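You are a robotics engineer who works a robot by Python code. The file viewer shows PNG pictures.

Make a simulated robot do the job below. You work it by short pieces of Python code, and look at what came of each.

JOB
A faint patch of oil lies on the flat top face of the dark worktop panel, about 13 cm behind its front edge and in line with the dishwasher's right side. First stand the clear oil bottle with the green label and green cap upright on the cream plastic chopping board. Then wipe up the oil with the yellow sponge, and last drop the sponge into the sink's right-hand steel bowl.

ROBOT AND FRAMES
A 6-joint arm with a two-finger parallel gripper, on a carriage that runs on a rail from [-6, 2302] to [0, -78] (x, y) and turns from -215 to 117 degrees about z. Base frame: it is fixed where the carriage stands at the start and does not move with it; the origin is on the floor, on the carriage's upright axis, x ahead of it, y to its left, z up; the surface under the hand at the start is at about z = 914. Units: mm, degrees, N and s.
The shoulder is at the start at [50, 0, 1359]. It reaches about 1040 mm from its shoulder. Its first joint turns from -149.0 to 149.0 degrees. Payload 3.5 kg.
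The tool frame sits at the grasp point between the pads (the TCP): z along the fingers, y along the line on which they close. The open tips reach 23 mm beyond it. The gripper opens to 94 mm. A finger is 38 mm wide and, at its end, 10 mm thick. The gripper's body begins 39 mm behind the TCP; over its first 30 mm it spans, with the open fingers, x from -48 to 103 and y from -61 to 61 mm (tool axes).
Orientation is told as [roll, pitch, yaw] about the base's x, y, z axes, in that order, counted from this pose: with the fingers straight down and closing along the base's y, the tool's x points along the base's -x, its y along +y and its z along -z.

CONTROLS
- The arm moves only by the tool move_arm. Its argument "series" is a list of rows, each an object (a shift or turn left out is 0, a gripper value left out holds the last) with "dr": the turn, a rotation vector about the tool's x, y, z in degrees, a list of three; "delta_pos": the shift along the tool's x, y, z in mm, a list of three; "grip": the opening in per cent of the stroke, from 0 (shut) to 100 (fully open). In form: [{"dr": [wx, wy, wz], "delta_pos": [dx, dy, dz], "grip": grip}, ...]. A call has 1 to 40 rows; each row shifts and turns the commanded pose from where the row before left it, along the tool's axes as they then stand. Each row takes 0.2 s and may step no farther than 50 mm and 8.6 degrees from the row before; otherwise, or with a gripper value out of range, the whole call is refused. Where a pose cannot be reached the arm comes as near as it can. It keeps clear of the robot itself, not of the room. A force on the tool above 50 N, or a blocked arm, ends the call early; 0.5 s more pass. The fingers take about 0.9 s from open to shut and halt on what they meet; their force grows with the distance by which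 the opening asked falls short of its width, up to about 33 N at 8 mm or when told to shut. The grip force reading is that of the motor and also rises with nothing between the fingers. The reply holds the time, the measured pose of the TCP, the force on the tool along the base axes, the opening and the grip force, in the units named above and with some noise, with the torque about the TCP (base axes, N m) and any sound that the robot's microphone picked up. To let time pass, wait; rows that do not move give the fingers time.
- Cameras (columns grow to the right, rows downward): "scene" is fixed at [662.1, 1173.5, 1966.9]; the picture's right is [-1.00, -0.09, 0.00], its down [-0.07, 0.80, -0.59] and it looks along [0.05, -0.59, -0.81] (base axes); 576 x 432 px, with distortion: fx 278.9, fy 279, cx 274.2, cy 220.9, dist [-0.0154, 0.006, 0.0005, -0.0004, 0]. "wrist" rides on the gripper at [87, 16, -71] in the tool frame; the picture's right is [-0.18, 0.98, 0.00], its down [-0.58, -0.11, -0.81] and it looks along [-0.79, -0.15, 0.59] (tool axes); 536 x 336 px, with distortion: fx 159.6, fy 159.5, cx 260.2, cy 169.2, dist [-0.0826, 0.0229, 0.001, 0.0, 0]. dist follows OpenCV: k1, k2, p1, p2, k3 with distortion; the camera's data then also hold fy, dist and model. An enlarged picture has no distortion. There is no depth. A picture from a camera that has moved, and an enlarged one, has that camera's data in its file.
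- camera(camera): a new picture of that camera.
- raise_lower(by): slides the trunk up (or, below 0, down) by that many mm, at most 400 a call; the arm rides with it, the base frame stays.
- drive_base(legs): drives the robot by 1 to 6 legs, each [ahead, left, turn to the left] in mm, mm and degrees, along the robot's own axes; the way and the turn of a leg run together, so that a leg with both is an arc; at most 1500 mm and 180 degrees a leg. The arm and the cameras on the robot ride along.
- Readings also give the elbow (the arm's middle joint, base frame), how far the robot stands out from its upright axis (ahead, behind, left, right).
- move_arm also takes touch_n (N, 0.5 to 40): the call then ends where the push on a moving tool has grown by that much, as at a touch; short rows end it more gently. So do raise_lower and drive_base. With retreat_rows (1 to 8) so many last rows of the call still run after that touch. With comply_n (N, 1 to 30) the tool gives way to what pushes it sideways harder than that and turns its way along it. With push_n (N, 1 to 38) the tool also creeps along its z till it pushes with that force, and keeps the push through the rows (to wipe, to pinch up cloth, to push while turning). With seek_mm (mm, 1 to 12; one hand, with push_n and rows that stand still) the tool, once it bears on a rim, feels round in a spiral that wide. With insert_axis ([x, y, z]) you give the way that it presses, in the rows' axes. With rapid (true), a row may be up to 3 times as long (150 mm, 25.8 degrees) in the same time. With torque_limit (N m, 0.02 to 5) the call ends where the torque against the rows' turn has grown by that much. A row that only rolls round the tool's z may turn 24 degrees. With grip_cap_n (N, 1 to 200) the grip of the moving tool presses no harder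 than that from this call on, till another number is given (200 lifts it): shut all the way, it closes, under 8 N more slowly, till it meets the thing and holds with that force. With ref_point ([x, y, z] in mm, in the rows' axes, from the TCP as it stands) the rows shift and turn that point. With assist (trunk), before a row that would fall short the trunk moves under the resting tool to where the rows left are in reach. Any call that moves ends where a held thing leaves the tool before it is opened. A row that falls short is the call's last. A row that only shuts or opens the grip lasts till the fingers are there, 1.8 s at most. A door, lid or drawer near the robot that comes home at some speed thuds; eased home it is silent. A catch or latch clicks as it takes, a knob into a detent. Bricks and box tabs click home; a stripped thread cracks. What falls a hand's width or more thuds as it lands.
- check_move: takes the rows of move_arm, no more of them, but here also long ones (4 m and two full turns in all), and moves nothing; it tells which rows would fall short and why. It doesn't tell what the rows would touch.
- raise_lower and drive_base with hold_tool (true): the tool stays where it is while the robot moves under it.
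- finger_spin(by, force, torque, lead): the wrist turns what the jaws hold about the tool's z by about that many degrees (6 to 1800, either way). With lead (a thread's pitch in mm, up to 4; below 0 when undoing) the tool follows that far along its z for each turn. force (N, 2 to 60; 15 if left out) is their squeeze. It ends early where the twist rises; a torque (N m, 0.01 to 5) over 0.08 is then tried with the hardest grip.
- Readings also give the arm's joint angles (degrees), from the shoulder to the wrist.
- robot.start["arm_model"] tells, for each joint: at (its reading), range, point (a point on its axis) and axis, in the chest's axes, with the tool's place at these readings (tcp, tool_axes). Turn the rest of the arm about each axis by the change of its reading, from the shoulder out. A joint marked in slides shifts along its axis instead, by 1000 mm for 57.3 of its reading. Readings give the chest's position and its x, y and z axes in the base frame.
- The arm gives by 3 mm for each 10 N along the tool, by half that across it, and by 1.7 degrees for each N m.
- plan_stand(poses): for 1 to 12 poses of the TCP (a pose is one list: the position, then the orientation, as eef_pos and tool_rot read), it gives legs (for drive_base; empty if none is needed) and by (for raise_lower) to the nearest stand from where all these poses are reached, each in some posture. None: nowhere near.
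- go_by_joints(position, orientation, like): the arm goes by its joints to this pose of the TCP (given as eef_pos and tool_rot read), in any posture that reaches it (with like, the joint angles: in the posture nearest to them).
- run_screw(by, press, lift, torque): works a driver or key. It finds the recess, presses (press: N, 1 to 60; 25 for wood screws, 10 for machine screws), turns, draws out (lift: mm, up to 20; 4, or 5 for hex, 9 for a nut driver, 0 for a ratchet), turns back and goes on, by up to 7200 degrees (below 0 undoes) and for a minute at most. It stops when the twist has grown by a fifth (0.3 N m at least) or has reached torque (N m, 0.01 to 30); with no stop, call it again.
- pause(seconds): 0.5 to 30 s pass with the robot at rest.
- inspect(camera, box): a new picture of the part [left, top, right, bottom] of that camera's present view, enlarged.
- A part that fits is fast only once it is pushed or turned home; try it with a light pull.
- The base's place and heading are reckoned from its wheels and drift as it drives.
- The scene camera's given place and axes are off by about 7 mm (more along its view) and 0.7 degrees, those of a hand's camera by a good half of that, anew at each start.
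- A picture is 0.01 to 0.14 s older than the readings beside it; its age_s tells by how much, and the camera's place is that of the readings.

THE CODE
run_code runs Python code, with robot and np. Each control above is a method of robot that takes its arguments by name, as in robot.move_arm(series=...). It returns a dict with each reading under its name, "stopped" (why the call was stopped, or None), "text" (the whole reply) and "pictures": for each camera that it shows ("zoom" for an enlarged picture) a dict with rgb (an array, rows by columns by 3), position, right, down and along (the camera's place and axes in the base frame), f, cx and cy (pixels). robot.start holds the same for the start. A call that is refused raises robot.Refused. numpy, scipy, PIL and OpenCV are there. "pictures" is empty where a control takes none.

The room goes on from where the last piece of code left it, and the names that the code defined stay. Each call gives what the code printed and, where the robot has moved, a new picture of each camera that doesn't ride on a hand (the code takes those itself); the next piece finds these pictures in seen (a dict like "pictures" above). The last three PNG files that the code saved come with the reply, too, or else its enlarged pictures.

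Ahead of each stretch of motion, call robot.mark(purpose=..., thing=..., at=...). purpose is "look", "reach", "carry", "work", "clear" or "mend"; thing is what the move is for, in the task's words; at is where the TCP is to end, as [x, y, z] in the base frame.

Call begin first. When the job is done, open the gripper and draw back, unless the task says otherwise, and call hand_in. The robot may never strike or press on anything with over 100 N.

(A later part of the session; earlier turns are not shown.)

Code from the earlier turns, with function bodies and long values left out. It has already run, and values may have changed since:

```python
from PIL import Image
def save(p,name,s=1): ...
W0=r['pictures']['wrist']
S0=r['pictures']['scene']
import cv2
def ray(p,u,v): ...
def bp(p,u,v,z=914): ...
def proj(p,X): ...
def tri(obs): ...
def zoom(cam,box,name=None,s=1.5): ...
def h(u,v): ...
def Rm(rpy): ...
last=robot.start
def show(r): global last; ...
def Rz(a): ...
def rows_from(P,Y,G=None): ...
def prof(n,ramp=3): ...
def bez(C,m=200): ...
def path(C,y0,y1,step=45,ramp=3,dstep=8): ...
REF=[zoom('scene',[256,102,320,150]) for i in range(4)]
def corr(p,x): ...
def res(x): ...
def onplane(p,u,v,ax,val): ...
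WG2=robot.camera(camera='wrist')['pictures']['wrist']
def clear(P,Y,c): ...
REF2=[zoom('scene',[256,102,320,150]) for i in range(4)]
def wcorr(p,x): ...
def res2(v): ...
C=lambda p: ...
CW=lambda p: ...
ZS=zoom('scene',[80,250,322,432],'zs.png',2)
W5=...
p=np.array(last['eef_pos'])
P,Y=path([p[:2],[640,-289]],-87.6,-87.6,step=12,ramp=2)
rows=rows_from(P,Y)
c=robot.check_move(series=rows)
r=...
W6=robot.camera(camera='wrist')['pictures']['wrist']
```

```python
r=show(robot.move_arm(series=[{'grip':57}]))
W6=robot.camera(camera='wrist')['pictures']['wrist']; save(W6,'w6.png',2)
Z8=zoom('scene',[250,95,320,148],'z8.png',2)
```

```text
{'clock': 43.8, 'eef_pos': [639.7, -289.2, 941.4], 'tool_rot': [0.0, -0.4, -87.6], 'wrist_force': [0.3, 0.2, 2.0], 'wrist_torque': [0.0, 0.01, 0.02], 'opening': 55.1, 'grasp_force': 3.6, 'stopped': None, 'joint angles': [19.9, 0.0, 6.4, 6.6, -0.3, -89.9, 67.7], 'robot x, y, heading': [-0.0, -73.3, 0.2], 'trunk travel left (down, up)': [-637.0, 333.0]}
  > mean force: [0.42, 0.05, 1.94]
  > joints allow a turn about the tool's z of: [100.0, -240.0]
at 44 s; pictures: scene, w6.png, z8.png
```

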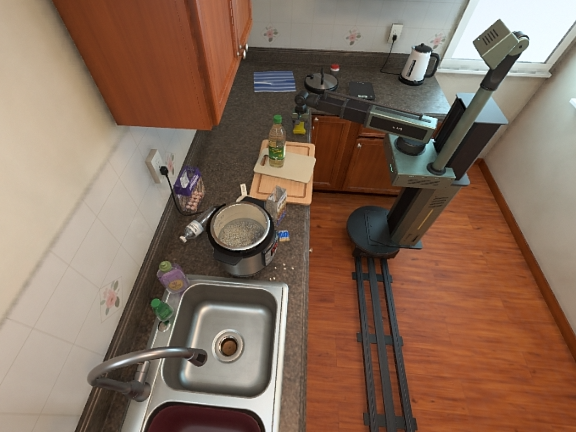

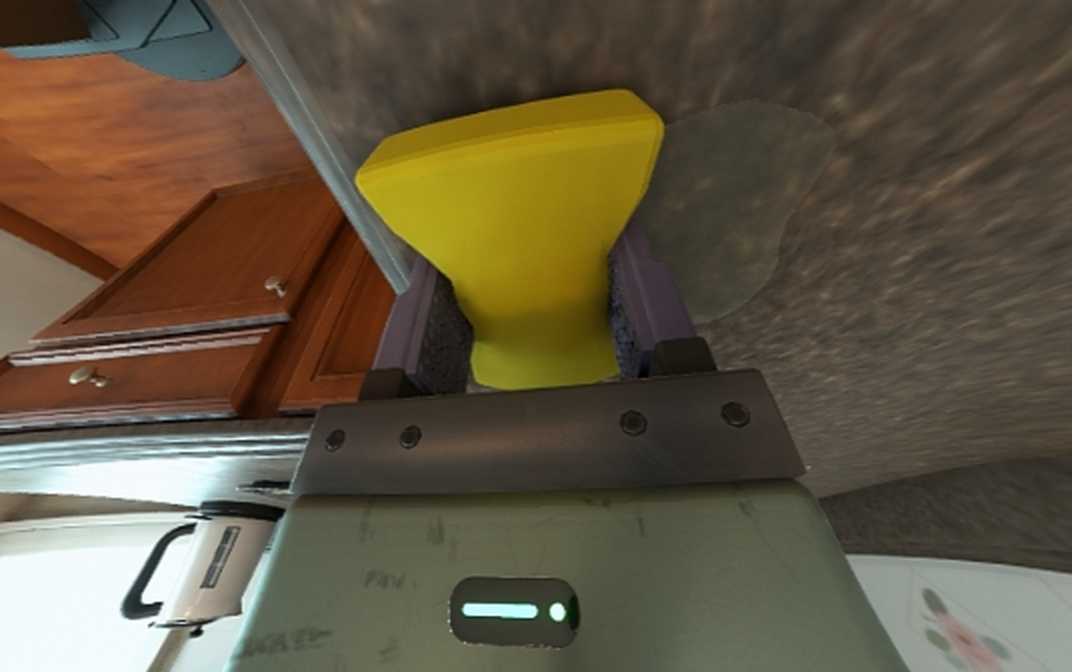

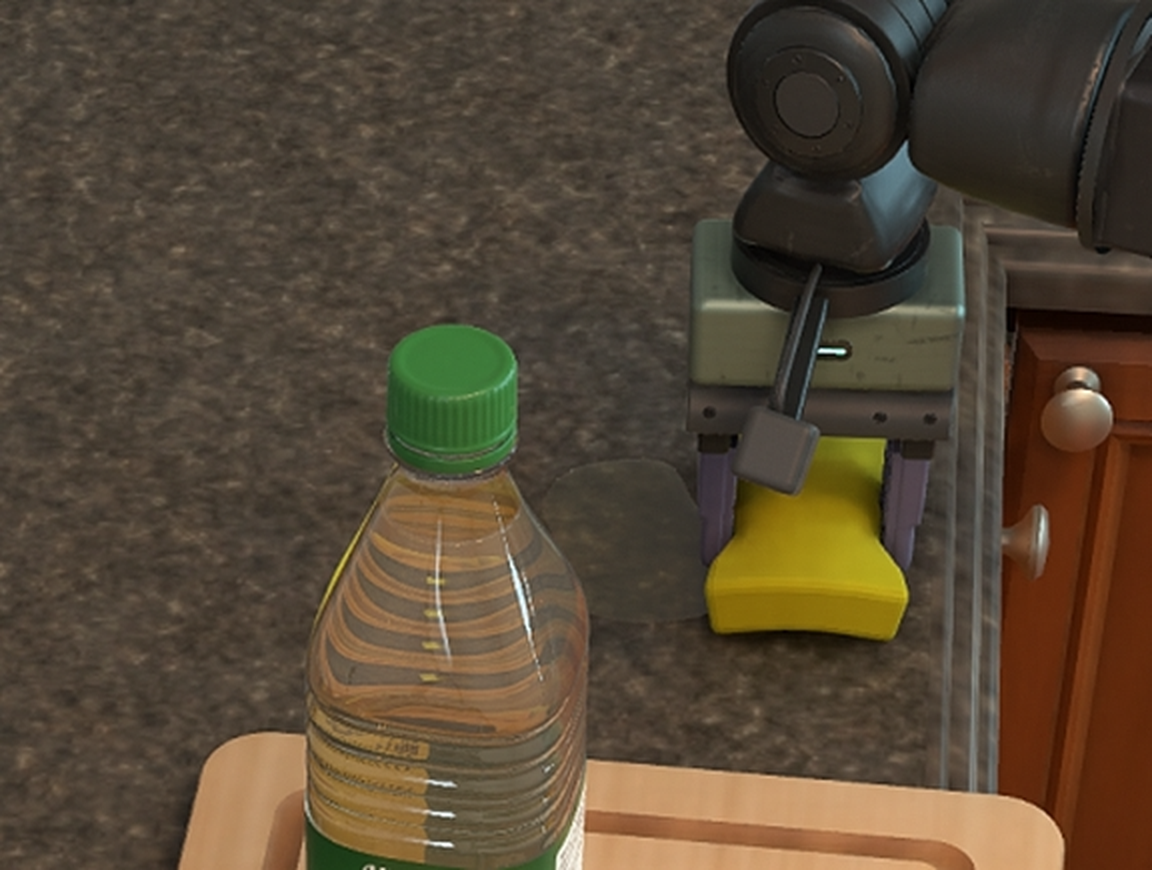

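```python
robot.mark(purpose='work',thing='patch of oil',at=[778,-289,941])
p=np.array(last['eef_pos'])
P,Y=path([p[:2],[778,-289]],-87.6,-87.6,step=12,ramp=2)
rows=rows_from(P,Y)
c=robot.check_move(series=rows); print(c['text'])
if 'every row' in c['text']:
    r=show(robot.move_arm(series=rows))
W6=robot.camera(camera='wrist')['pictures']['wrist']; save(W6,'w6.png',2)
W7=zoom('wrist',[30,50,240,185],'w7.png',2)
Z8=zoom('scene',[250,95,320,148],'z8.png',2)
```

```text
every row is in reach
{'clock': 47.0, 'eef_pos': [776.6, -290.1, 940.5], 'tool_rot': [-0.3, -0.4, -87.6], 'wrist_force': [-3.5, 0.1, 5.3], 'wrist_torque': [0.0, 0.08, -0.01], 'opening': 55.7, 'grasp_force': 5.5, 'stopped': None, 'joint angles': [16.4, 0.0, 10.2, 10.4, -0.3, -90.2, 71.2], 'robot x, y, heading': [-0.0, -73.3, 0.2], 'trunk travel left (down, up)': [-637.0, 333.0]}
  > joints allow a turn about the tool's z of: [100.0, -240.0]
at 47 s; pictures: scene, w6.png, w7.png, z8.png
```

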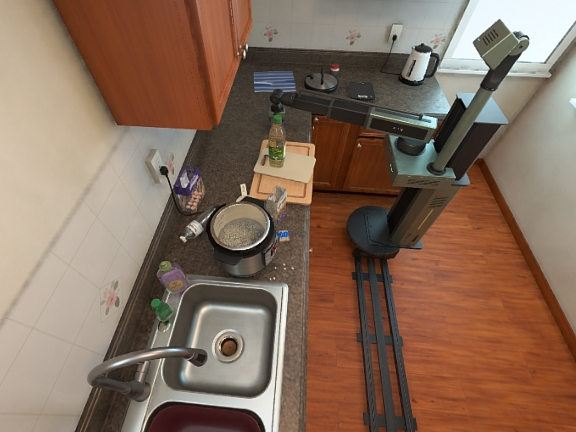

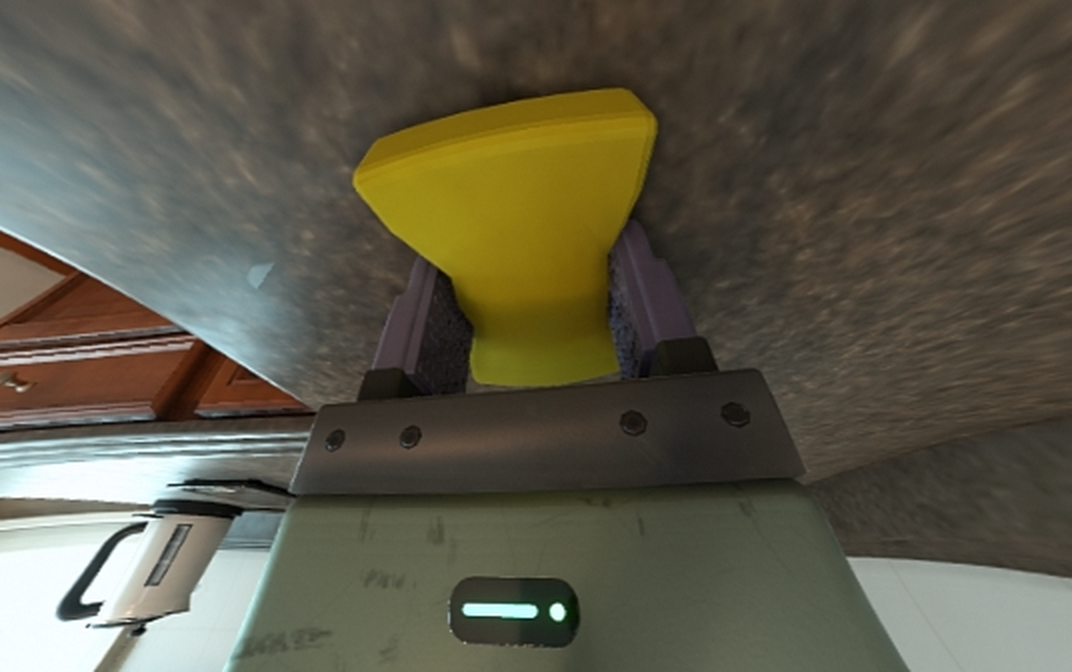

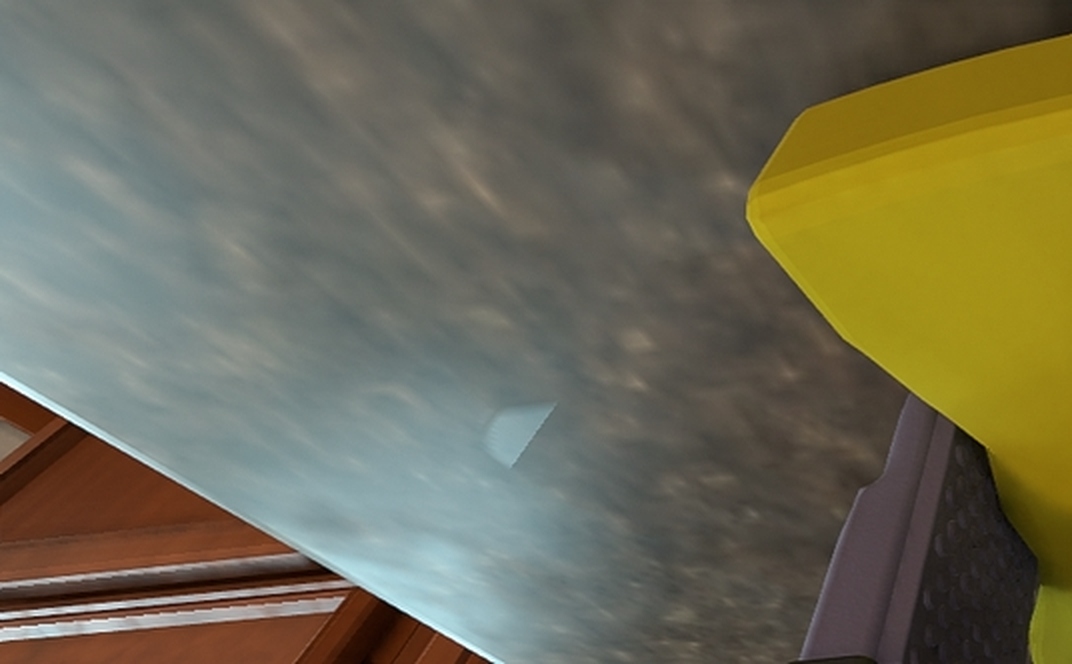

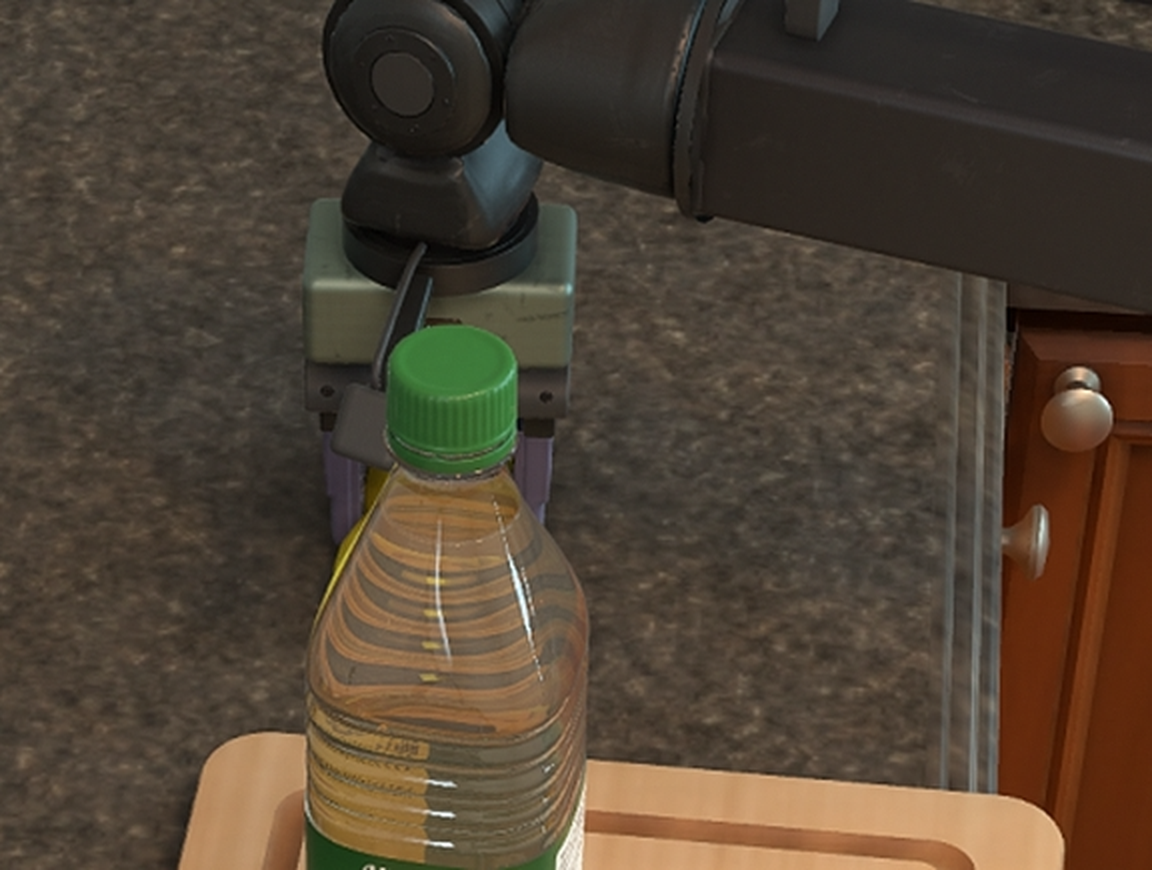

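```python
print(bp(CW(W7),*h(510,430)))
from scipy.interpolate import CubicSpline
def spline(Wp,step,ramp=2):
    Wp=np.array(Wp,float); t=np.r_[0,np.cumsum(np.linalg.norm(np.diff(Wp,axis=0),axis=1)**0.5)]
    B=CubicSpline(t,Wp,bc_type='natural')(np.linspace(0,t[-1],600)); s=np.r_[0,np.cumsum(np.linalg.norm(np.diff(B,axis=0),axis=1))]
    for n in range(1,41):
        f=prof(n,ramp)
        if np.diff(f).max()*s[-1]<=step: break
    return np.c_[np.interp(f*s[-1],s,B[:,0]),np.interp(f*s[-1],s,B[:,1])]
robot.mark(purpose='work',thing='patch of oil',at=[785,-280,941])
P=spline([[778,-289],[725,-299],[655,-300],[630,-289],[655,-277],[725,-277],[785,-280]],12)
print(len(P),P.min(0),P.max(0))
rows=rows_from(P,np.full(len(P),-87.6))
c=robot.check_move(series=rows); print(c['text'])
if 'every row' in c['text']:
    r=show(robot.move_arm(series=rows))
W6=robot.camera(camera='wrist')['pictures']['wrist']; save(W6,'w6.png',2)
W7=zoom('wrist',[30,50,240,185],'w7.png',2)
Z8=zoom('scene',[250,95,320,148],'z8.png',2)
```

```text
[ 662.9 -275.2  914. ]
29 [ 631.4 -302. ] [ 785.  -274.9]
every row is in reach
{'clock': 52.8, 'eef_pos': [783.2, -281.0, 939.5], 'tool_rot': [-0.3, -0.3, -87.6], 'wrist_force': [-1.5, 0.8, 5.4], 'wrist_torque': [0.01, 0.08, -0.01], 'opening': 55.7, 'grasp_force': 5.2, 'stopped': None, 'joint angles': [15.6, 0.0, 10.3, 10.5, -0.3, -90.2, 72.0], 'robot x, y, heading': [-0.0, -73.3, 0.2], 'trunk travel left (down, up)': [-637.0, 333.0]}
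  > joints allow a turn about the tool's z of: [100.0, -240.0]
at 53 s; pictures: scene, w6.png, w7.png, z8.png
```

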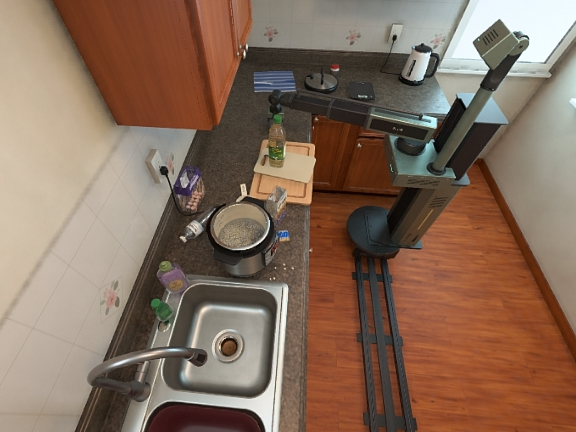

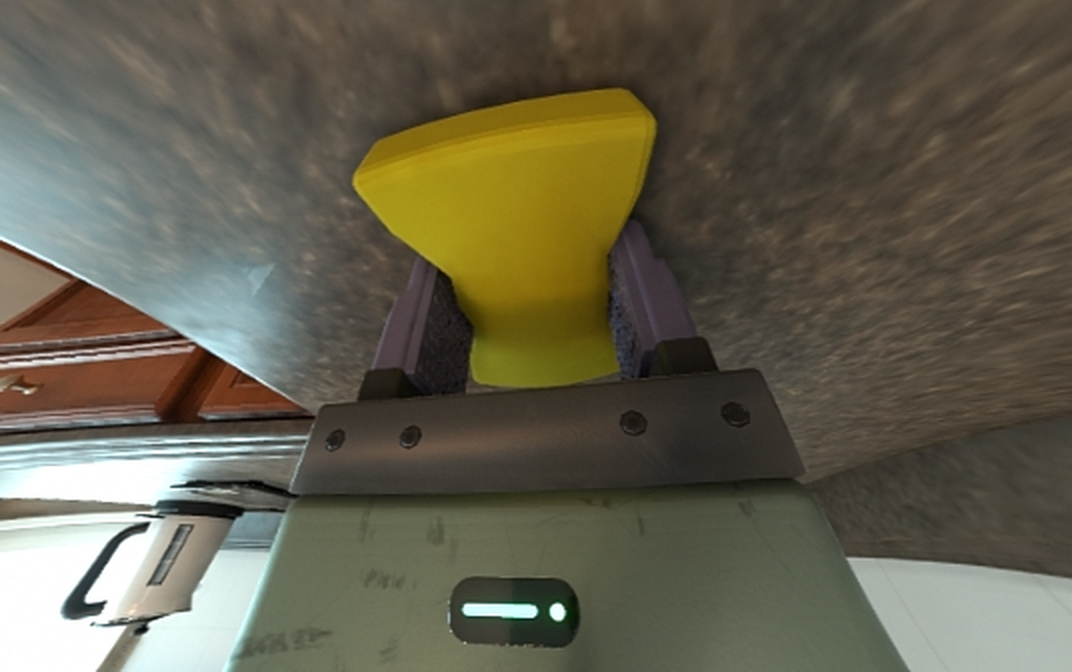

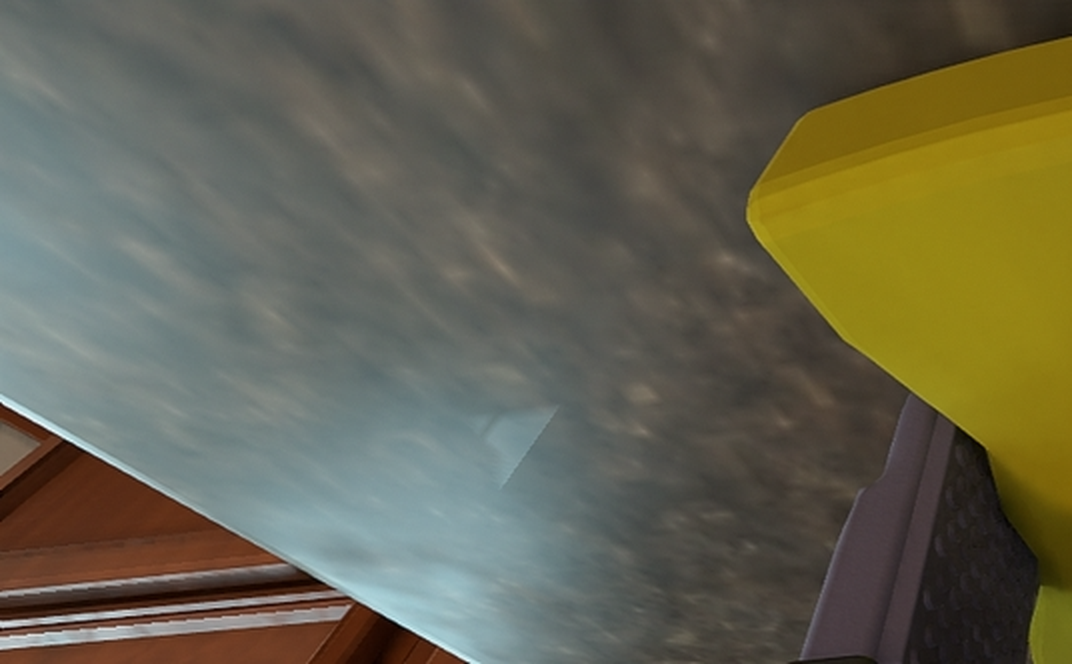

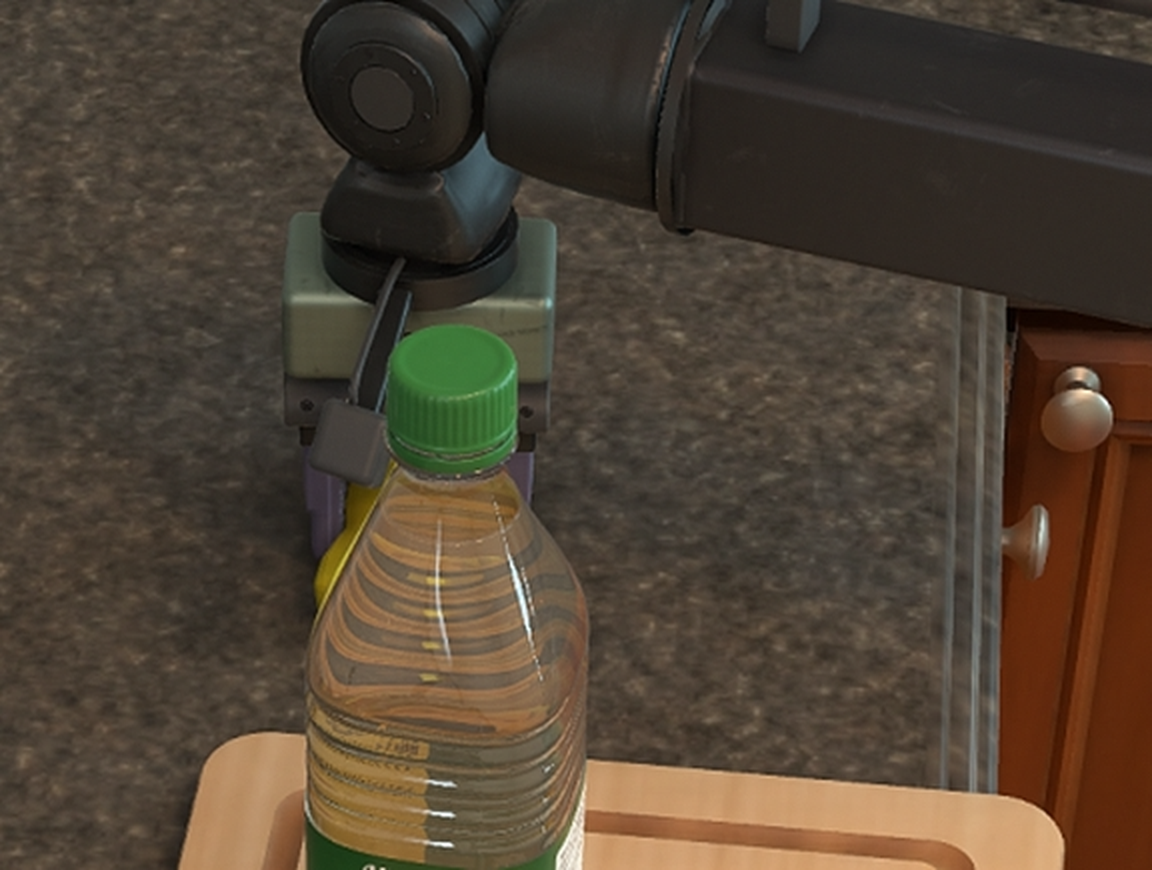

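```python
def avg(L): return np.mean([p['rgb'].astype(float) for p in L],0)
NOW=[zoom('scene',[256,102,320,150]) for i in range(6)]
a,b,c2=avg(REF),avg(NOW),avg(REF2)
def dif(a,b,g=8):
    d=cv2.GaussianBlur(b-a*np.median(b[100:250,330:420].reshape(-1,3),0)/np.median(a[100:250,330:420].reshape(-1,3),0),(0,0),1.2)
    return np.clip(128+g*d,0,255).astype(np.uint8)
Image.fromarray(np.hstack([dif(a,b),dif(c2,b)])).resize((1728,652)).save('d.png')
WW=[zoom('wrist',[60,70,240,183]) for i in range(6)]
w=avg(WW); hp=w-cv2.GaussianBlur(w,(0,0),25)
Image.fromarray(np.clip(128+4*hp,0,255).astype(np.uint8)).resize((1072,664)).save('hp.png')
```

```text
at 53 s; pictures: d.png, hp.png
```

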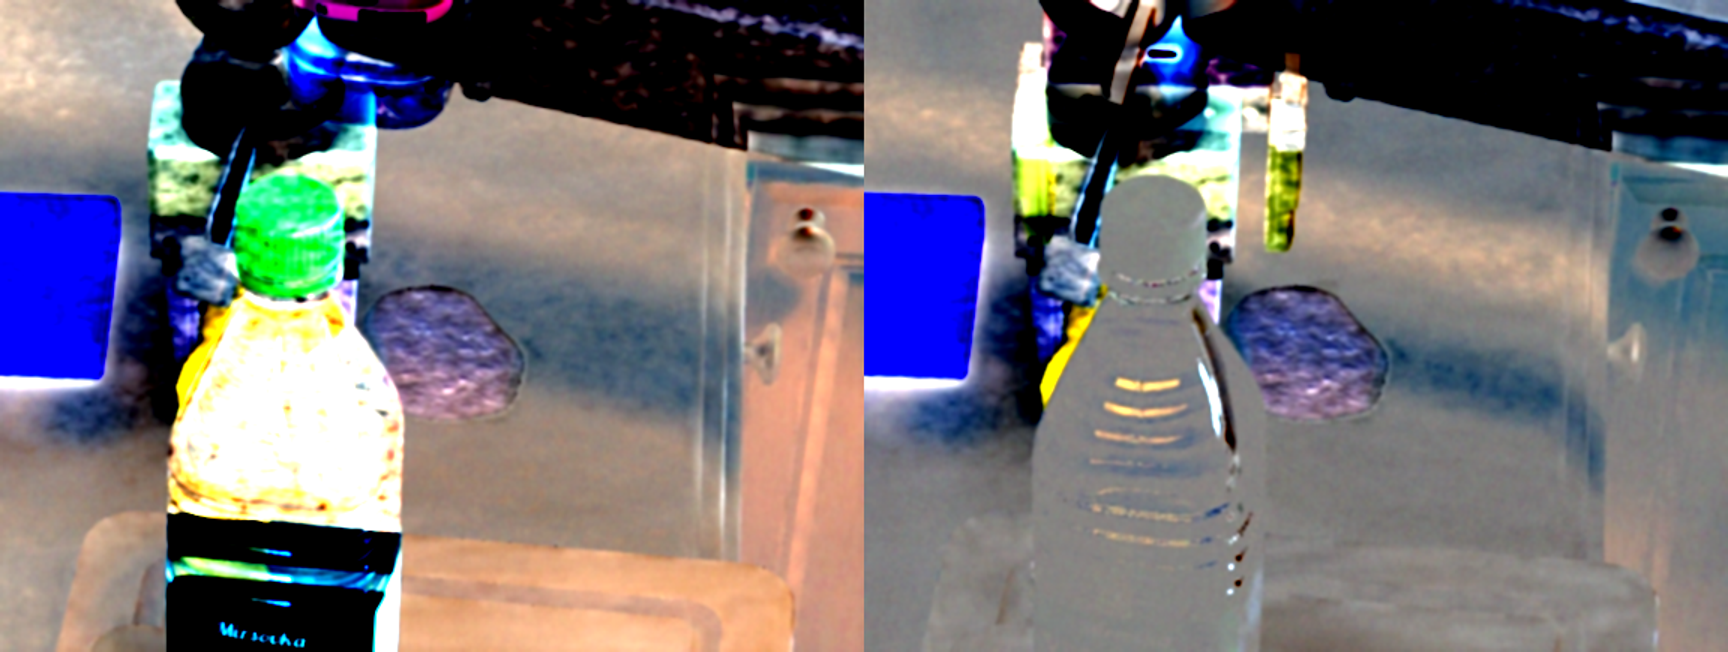

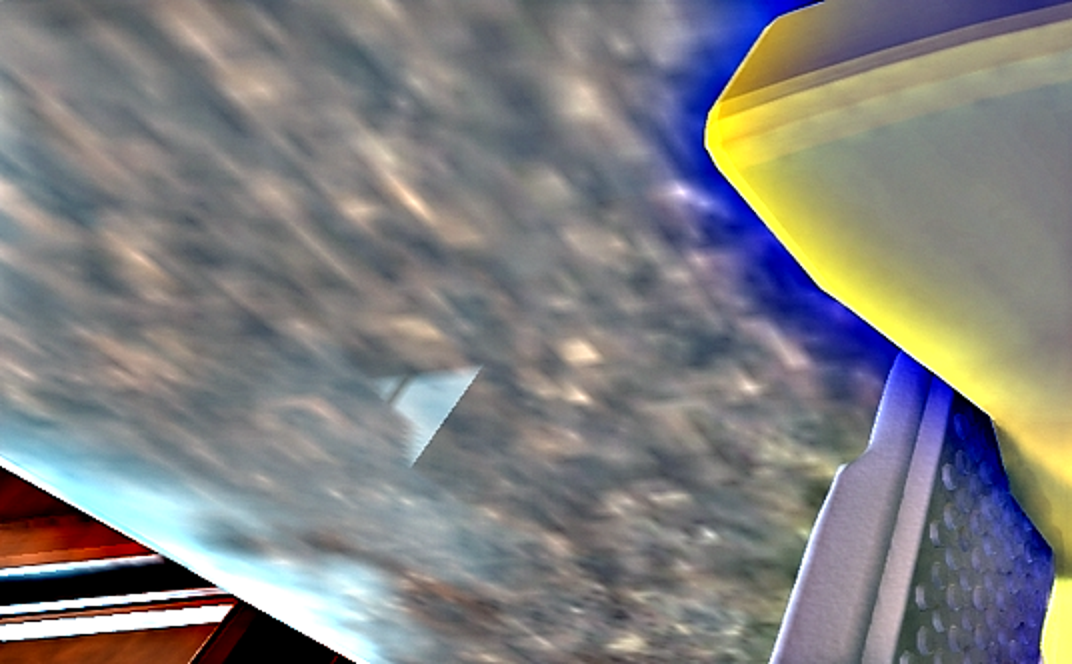

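```python
def contrast(w):
    lin=(w/255)**2.2
    def at(pts): return np.mean([lin[int(v/2),int(u/2)] for u,v in pts],0)
    t=np.linspace(0.15,0.6,12)
    e=np.array([482,367])+t[:,None]*np.array([412-482,465-367])
    i=at(e+[-9,-3]); o=at(e+[9,5]); return np.round(i*100,1),np.round(o*100,1),np.round((i-o)*100,2).tolist()
print(contrast(w))
robot.mark(purpose='work',thing='patch of oil',at=[795,-284,941])
P=spline([[785,-280],[720,-295],[665,-297],[640,-289],[665,-281],[735,-281],[764,-289],[735,-297],[665,-297],[640,-289],[665,-281],[730,-281],[795,-284]],16)
print(len(P),P.min(0),P.max(0),np.linalg.norm(np.diff(P,axis=0),axis=1).max())
rows=rows_from(P,np.full(len(P),-87.6))
c=robot.check_move(series=rows); print(c['text'])
if 'every row' in c['text']:
    r=show(robot.move_arm(series=rows))
W6=robot.camera(camera='wrist')['pictures']['wrist']; save(W6,'w6.png',2)
WW=[zoom('wrist',[60,70,240,183]) for i in range(6)]
w=avg(WW); hp=w-cv2.GaussianBlur(w,(0,0),25); print(contrast(w))
Image.fromarray(np.clip(128+4*hp,0,255).astype(np.uint8)).resize((1072,664)).save('hp.png')
```

```text
(array([20.1, 29.8, 31.5]), array([13.9, 18.7, 18.9]), [6.2, 11.07, 12.54])
39 [ 640.4 -299.2] [ 795.  -278.9] 15.60653939777423
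every row is in reach
{'clock': 60.8, 'eef_pos': [792.2, -284.9, 940.7], 'tool_rot': [-0.3, -0.3, -87.6], 'wrist_force': [-2.0, -0.1, 5.2], 'wrist_torque': [0.01, 0.08, 0.0], 'opening': 55.7, 'grasp_force': 5.1, 'stopped': None, 'joint angles': [15.7, 0.0, 10.6, 10.8, -0.3, -90.2, 71.9], 'robot x, y, heading': [-0.0, -73.3, 0.2], 'trunk travel left (down, up)': [-637.0, 333.0]}
  > joints allow a turn about the tool's z of: [100.0, -240.0]
(array([18.1, 23.5, 23.4]), array([16.4, 19.5, 18.7]), [1.74, 4.03, 4.72])
at 61 s; pictures: scene, w6.png, hp.png
```

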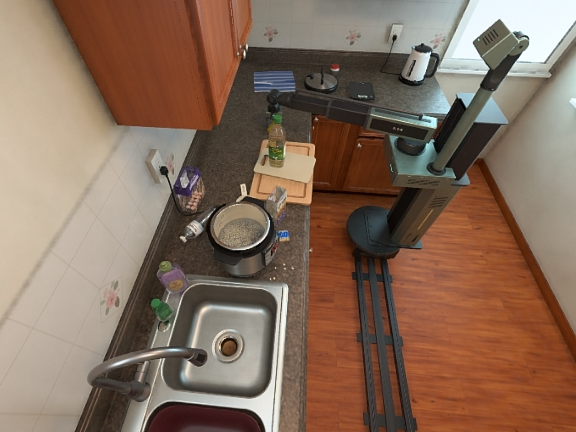

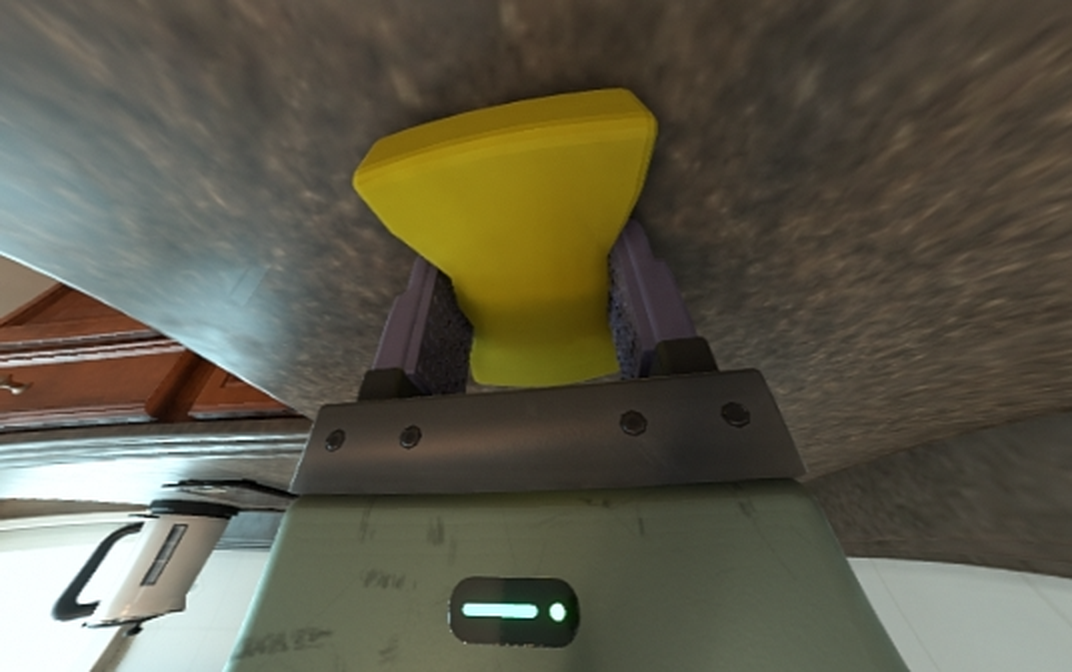

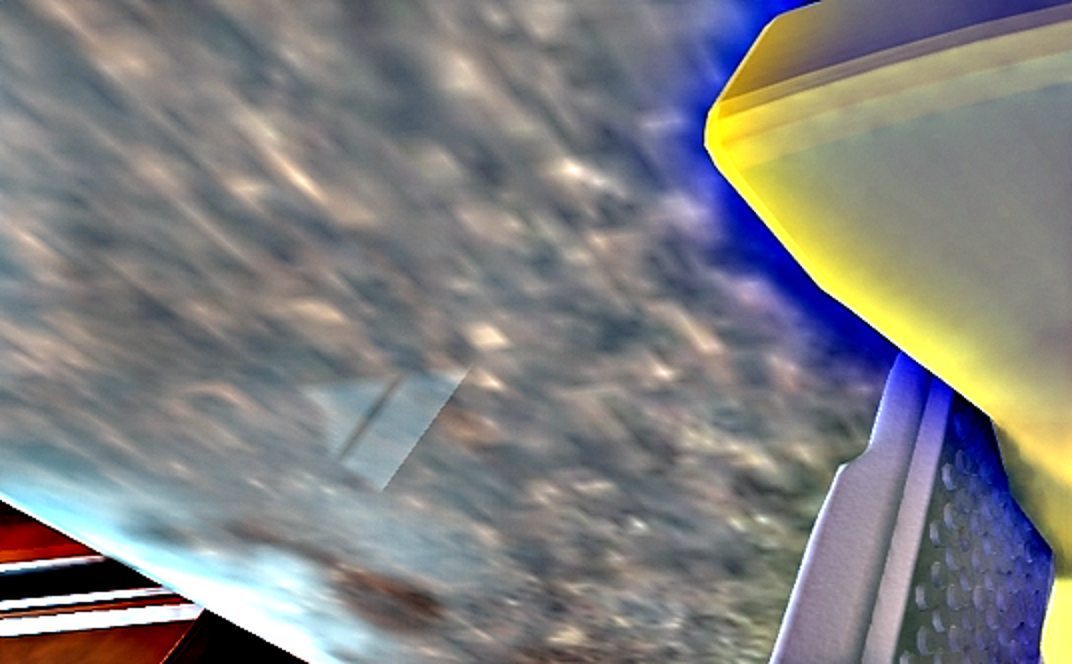

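```python
def contrast(w):
    lin=((w/255)**2.2)[:,:,2].astype(np.float32)
    from scipy.ndimage import map_coordinates as mc
    t=np.linspace(0.2,0.9,30); best=[]
    for dx in np.arange(-20,11,1.):
        e=np.array([482+dx,367])+t[:,None]*np.array([412-482,465-367])
        f=lambda q: mc(lin,[q[:,1]/2,q[:,0]/2],order=1).mean()
        best.append(((f(e+[-6,-4])-f(e+[6,4]))*100,dx))
    return max(best)
print(contrast(w))
robot.pause(seconds=5)
WW=[zoom('wrist',[60,70,240,183]) for i in range(6)]
w=avg(WW); hp=w-cv2.GaussianBlur(w,(0,0),25); print(contrast(w))
Image.fromarray(np.clip(128+4*hp,0,255).astype(np.uint8)).resize((1072,664)).save('hp.png')
```

```text
(np.float32(6.320837), np.float64(-18.0))
(np.float32(3.392011), np.float64(-19.0))
at 66 s; pictures: scene, hp.png
```

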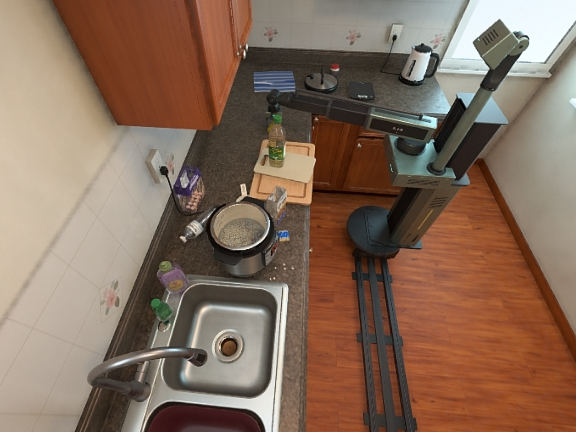

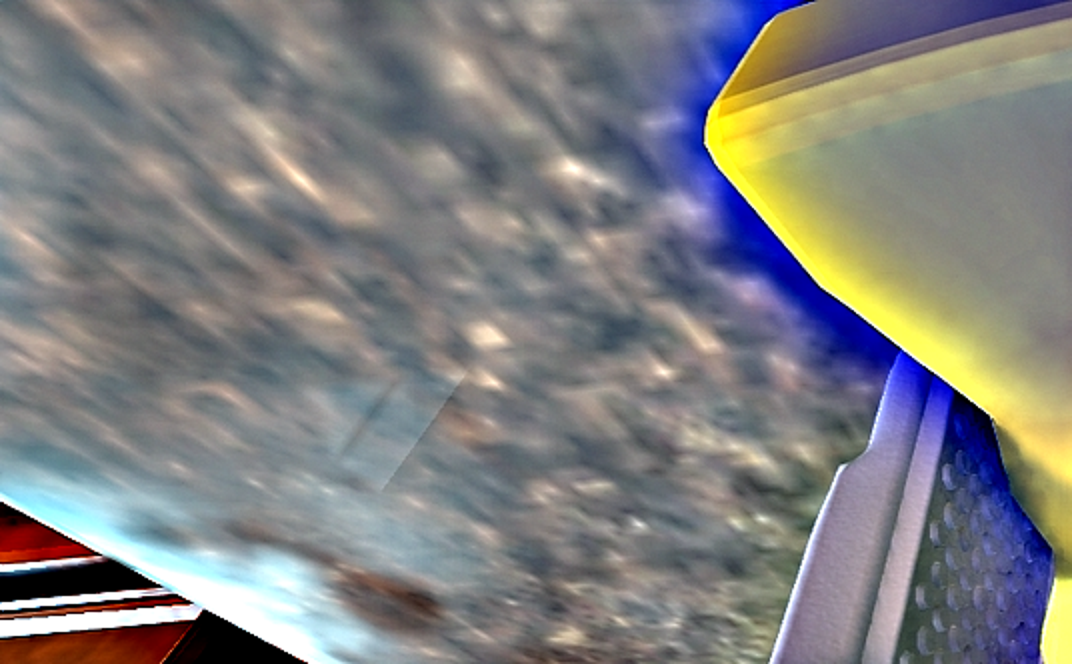

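```python
print('bowl',np.array([bp(C(ZS),*h(*q),918)[:2] for q in [(700,168),(925,440),(620,688),(432,420)]]))
print('drain',tri([(C(ZS),*h(710,455)),(CW(W0),*h(843,172))]))
print('spout',tri([(C(ZS),*h(575,515)),(CW(W0),*h(1072,430))]), 'base',bp(C(ZS),*h(290,680),918))
for z in (1100,1150,1200,1250): print(z,'spout',bp(C(ZS),*h(575,515),z))
ZK=zoom('scene',[195,170,335,285],'zk.png',2)
WK=WG2
for z in (914,1000,1100,1150,1200): print(z,'cooker rim front',bp(C(S0),691/2.5,572/2.5,z),'panel',bp(C(S0),697/2.5,610/2.5,z),'bag',bp(C(S0),718/2.5,478/2.5,z),bp(C(S0),716/2.5,520/2.5,z))
print('bag base',bp(CW(W0),*h(475,175)),bp(CW(W0),*h(552,187)),'cooker base',bp(CW(W0),*h(690,183)))
```

```text
bowl [[ 885.7  751.9]
 [ 679.3  947.2]
 [ 869.  1121.2]
 [1047.1  966.6]]
drain (array([862.7, 938.1, 735.7]), [4.055726053331523, 4.055726053331625])
spout (array([ 921.1, 1015.7, 1119.6]), [56.03110200642569, 56.0311020064258]) base [1091.  1136.8  918. ]
1100 spout [ 879.  1047.3 1100. ]
1150 spout [ 866.3 1054.7 1150. ]
1200 spout [ 853.7 1062.1 1200. ]
1250 spout [ 841.  1069.5 1250. ]
914 cooker rim front [713.2 462.9 914. ] panel [695.9 541.9 914. ] bag [678.8 230.5 914. ] [675.8 338.4 914. ]
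1000 cooker rim front [ 709.   521.4 1000. ] panel [ 693.1  594.  1000. ] bag [ 677.4  308.2 1000. ] [ 674.7  407.2 1000. ]
1100 cooker rim front [ 704.   589.6 1100. ] panel [ 689.8  654.5 1100. ] bag [ 675.7  398.5 1100. ] [ 673.3  487.2 1100. ]
1150 cooker rim front [ 701.6  623.6 1150. ] panel [ 688.2  684.8 1150. ] bag [ 674.9  443.7 1150. ] [ 672.6  527.3 1150. ]
1200 cooker rim front [ 699.1  657.7 1200. ] panel [ 686.5  715.1 1200. ] bag [ 674.1  488.9 1200. ] [ 672.   567.3 1200. ]
bag base [681.5 371.6 914. ] [710.8 452.  914. ] cooker base [731.2 604.9 914. ]
at 66 s; pictures: zk.png
```

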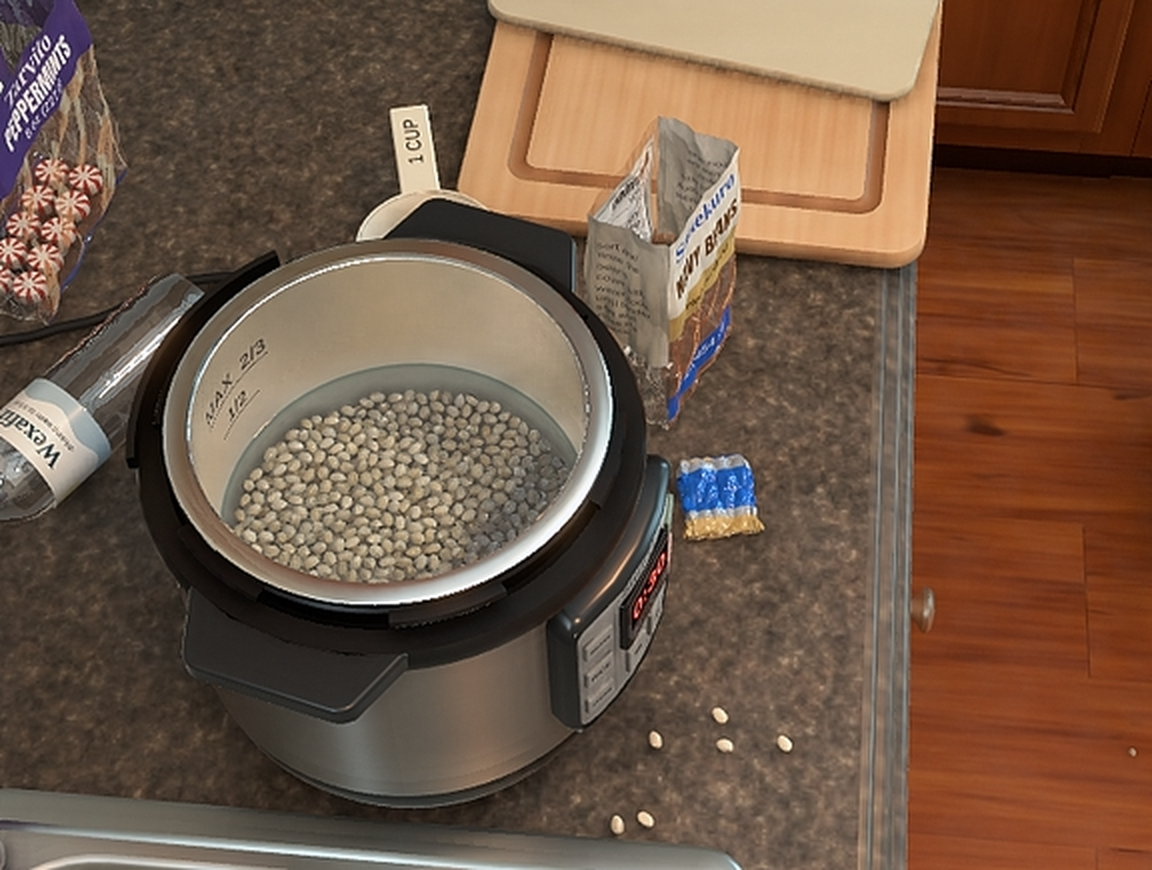

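```python
robot.mark(purpose='carry',thing='yellow sponge',at=[772,905,870])
r=show(robot.raise_lower(by=62))
W8=robot.camera(camera='wrist')['pictures']['wrist']; save(W8,'w8.png',2)
p=np.array(r['eef_pos'])
P,Y=path([p[:2],[585,-280],[570,-130]],-87.6,-87.6,step=40)
rows=rows_from(P,Y)
c=robot.check_move(series=rows); print(c['text'])
if 'every row' in c['text'] and r['grasp_force']>2.5:
    r=show(robot.move_arm(series=rows))
    W9=robot.camera(camera='wrist')['pictures']['wrist']; save(W9,'w9.png',2)
Z8=zoom('scene',[235,90,345,172],'z8.png',2)
```

```text
{'clock': 66.8, 'eef_pos': [794.3, -284.8, 1002.7], 'tool_rot': [0.0, -0.3, -87.6], 'wrist_force': [0.0, -1.4, 0.0], 'wrist_torque': [0.02, -0.03, -0.01], 'opening': 55.1, 'grasp_force': 4.5, 'stopped': None, 'joint angles': [15.7, 0.0, 10.6, 10.8, -0.3, -90.0, 71.9], 'robot x, y, heading': [-0.0, -73.3, 0.2], 'trunk travel left (down, up)': [-699.0, 271.0]}
every row is in reach
{'clock': 69.5, 'eef_pos': [569.9, -130.1, 1002.7], 'tool_rot': [0.0, -0.3, -87.6], 'wrist_force': [-0.8, 0.5, -0.4], 'wrist_torque': [0.03, 0.0, -0.02], 'opening': 55.1, 'grasp_force': 4.7, 'stopped': None, 'joint angles': [5.9, 0.0, 3.5, 3.6, -0.3, -90.0, 81.7], 'robot x, y, heading': [-0.0, -73.3, 0.2], 'trunk travel left (down, up)': [-699.0, 271.0]}
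  > joints allow a turn about the tool's z of: [90.0, -250.0]
at 69 s; pictures: scene, w8.png, w9.png, z8.png
```

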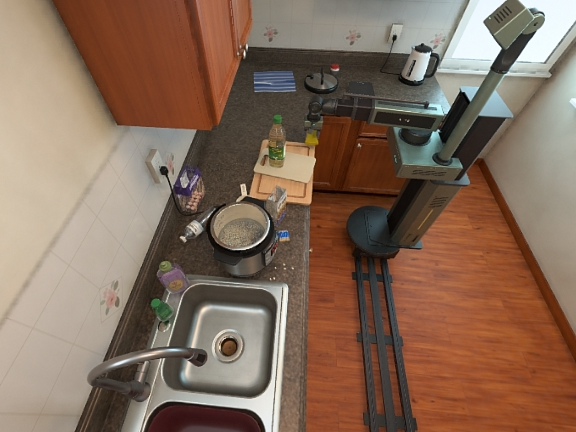

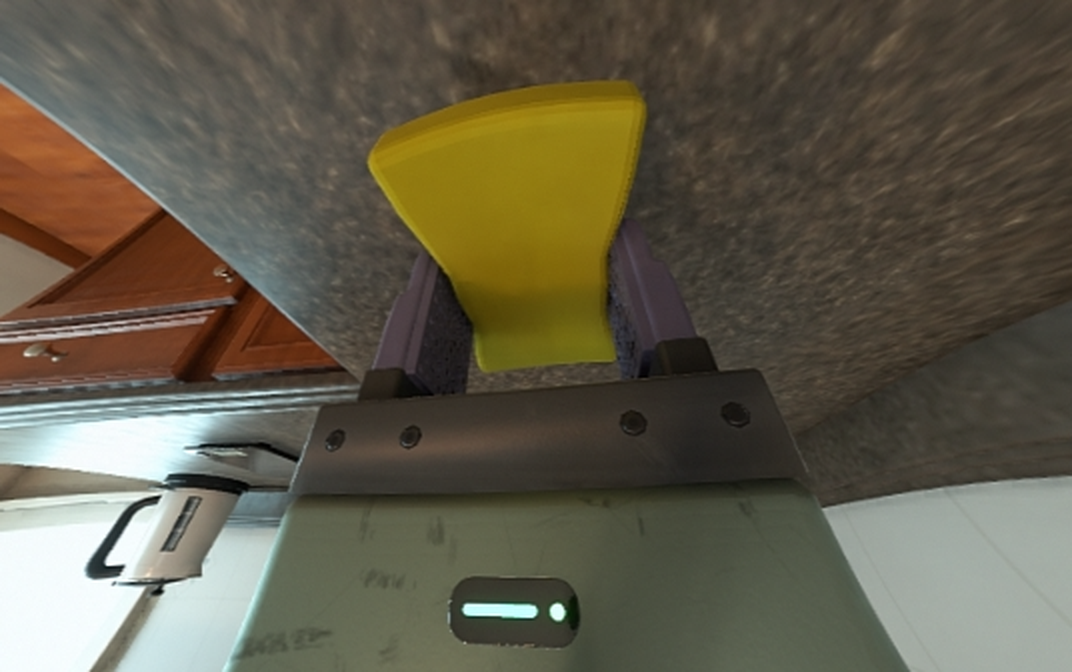

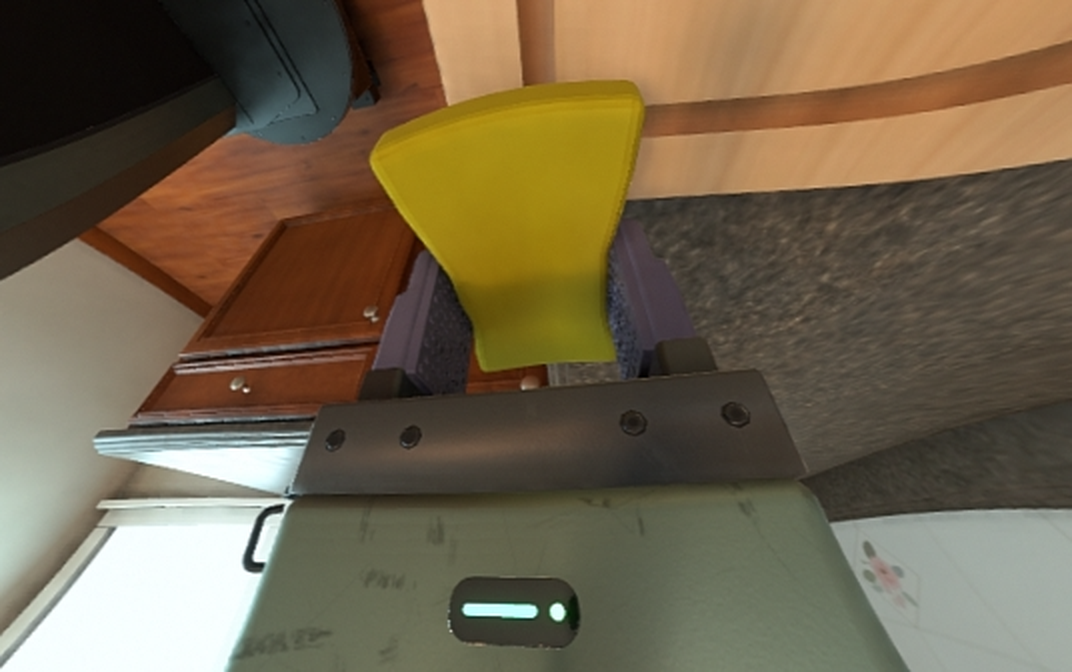

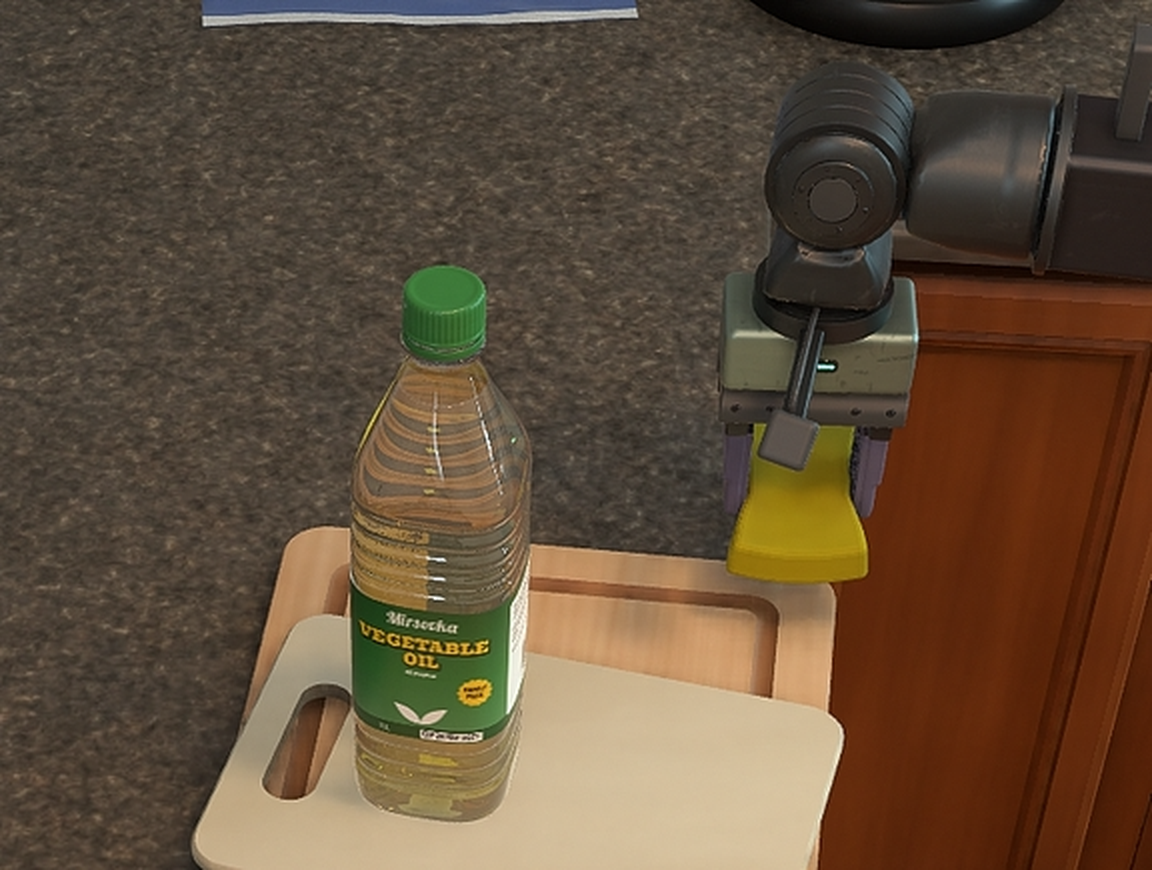

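```python
robot.mark(purpose='carry',thing='yellow sponge',at=[772,905,870])
r=show(robot.drive_base(legs=[[0,980,0]]))
W9=robot.camera(camera='wrist')['pictures']['wrist']; save(W9,'w9.png',2)
Z9=zoom('scene',[130,230,400,432],'z9.png',2)
print(proj(C(Z9),np.array(r['eef_pos'])+[0,0,172])*2)
```

```text
{'clock': 74.4, 'eef_pos': [569.2, 840.4, 1003.5], 'tool_rot': [-0.1, -0.3, -87.9], 'wrist_force': [-0.2, 0.3, -0.9], 'wrist_torque': [0.0, 0.02, -0.03], 'opening': 55.1, 'grasp_force': 3.9, 'stopped': None, 'joint angles': [5.9, 0.0, 3.5, 3.6, -0.3, -90.0, 81.7], 'robot x, y, heading': [-0.4, 895.7, -0.4], 'trunk travel left (down, up)': [-700.0, 270.0]}
[786.5 248.2]
at 74 s; pictures: scene, w9.png, z9.png
```

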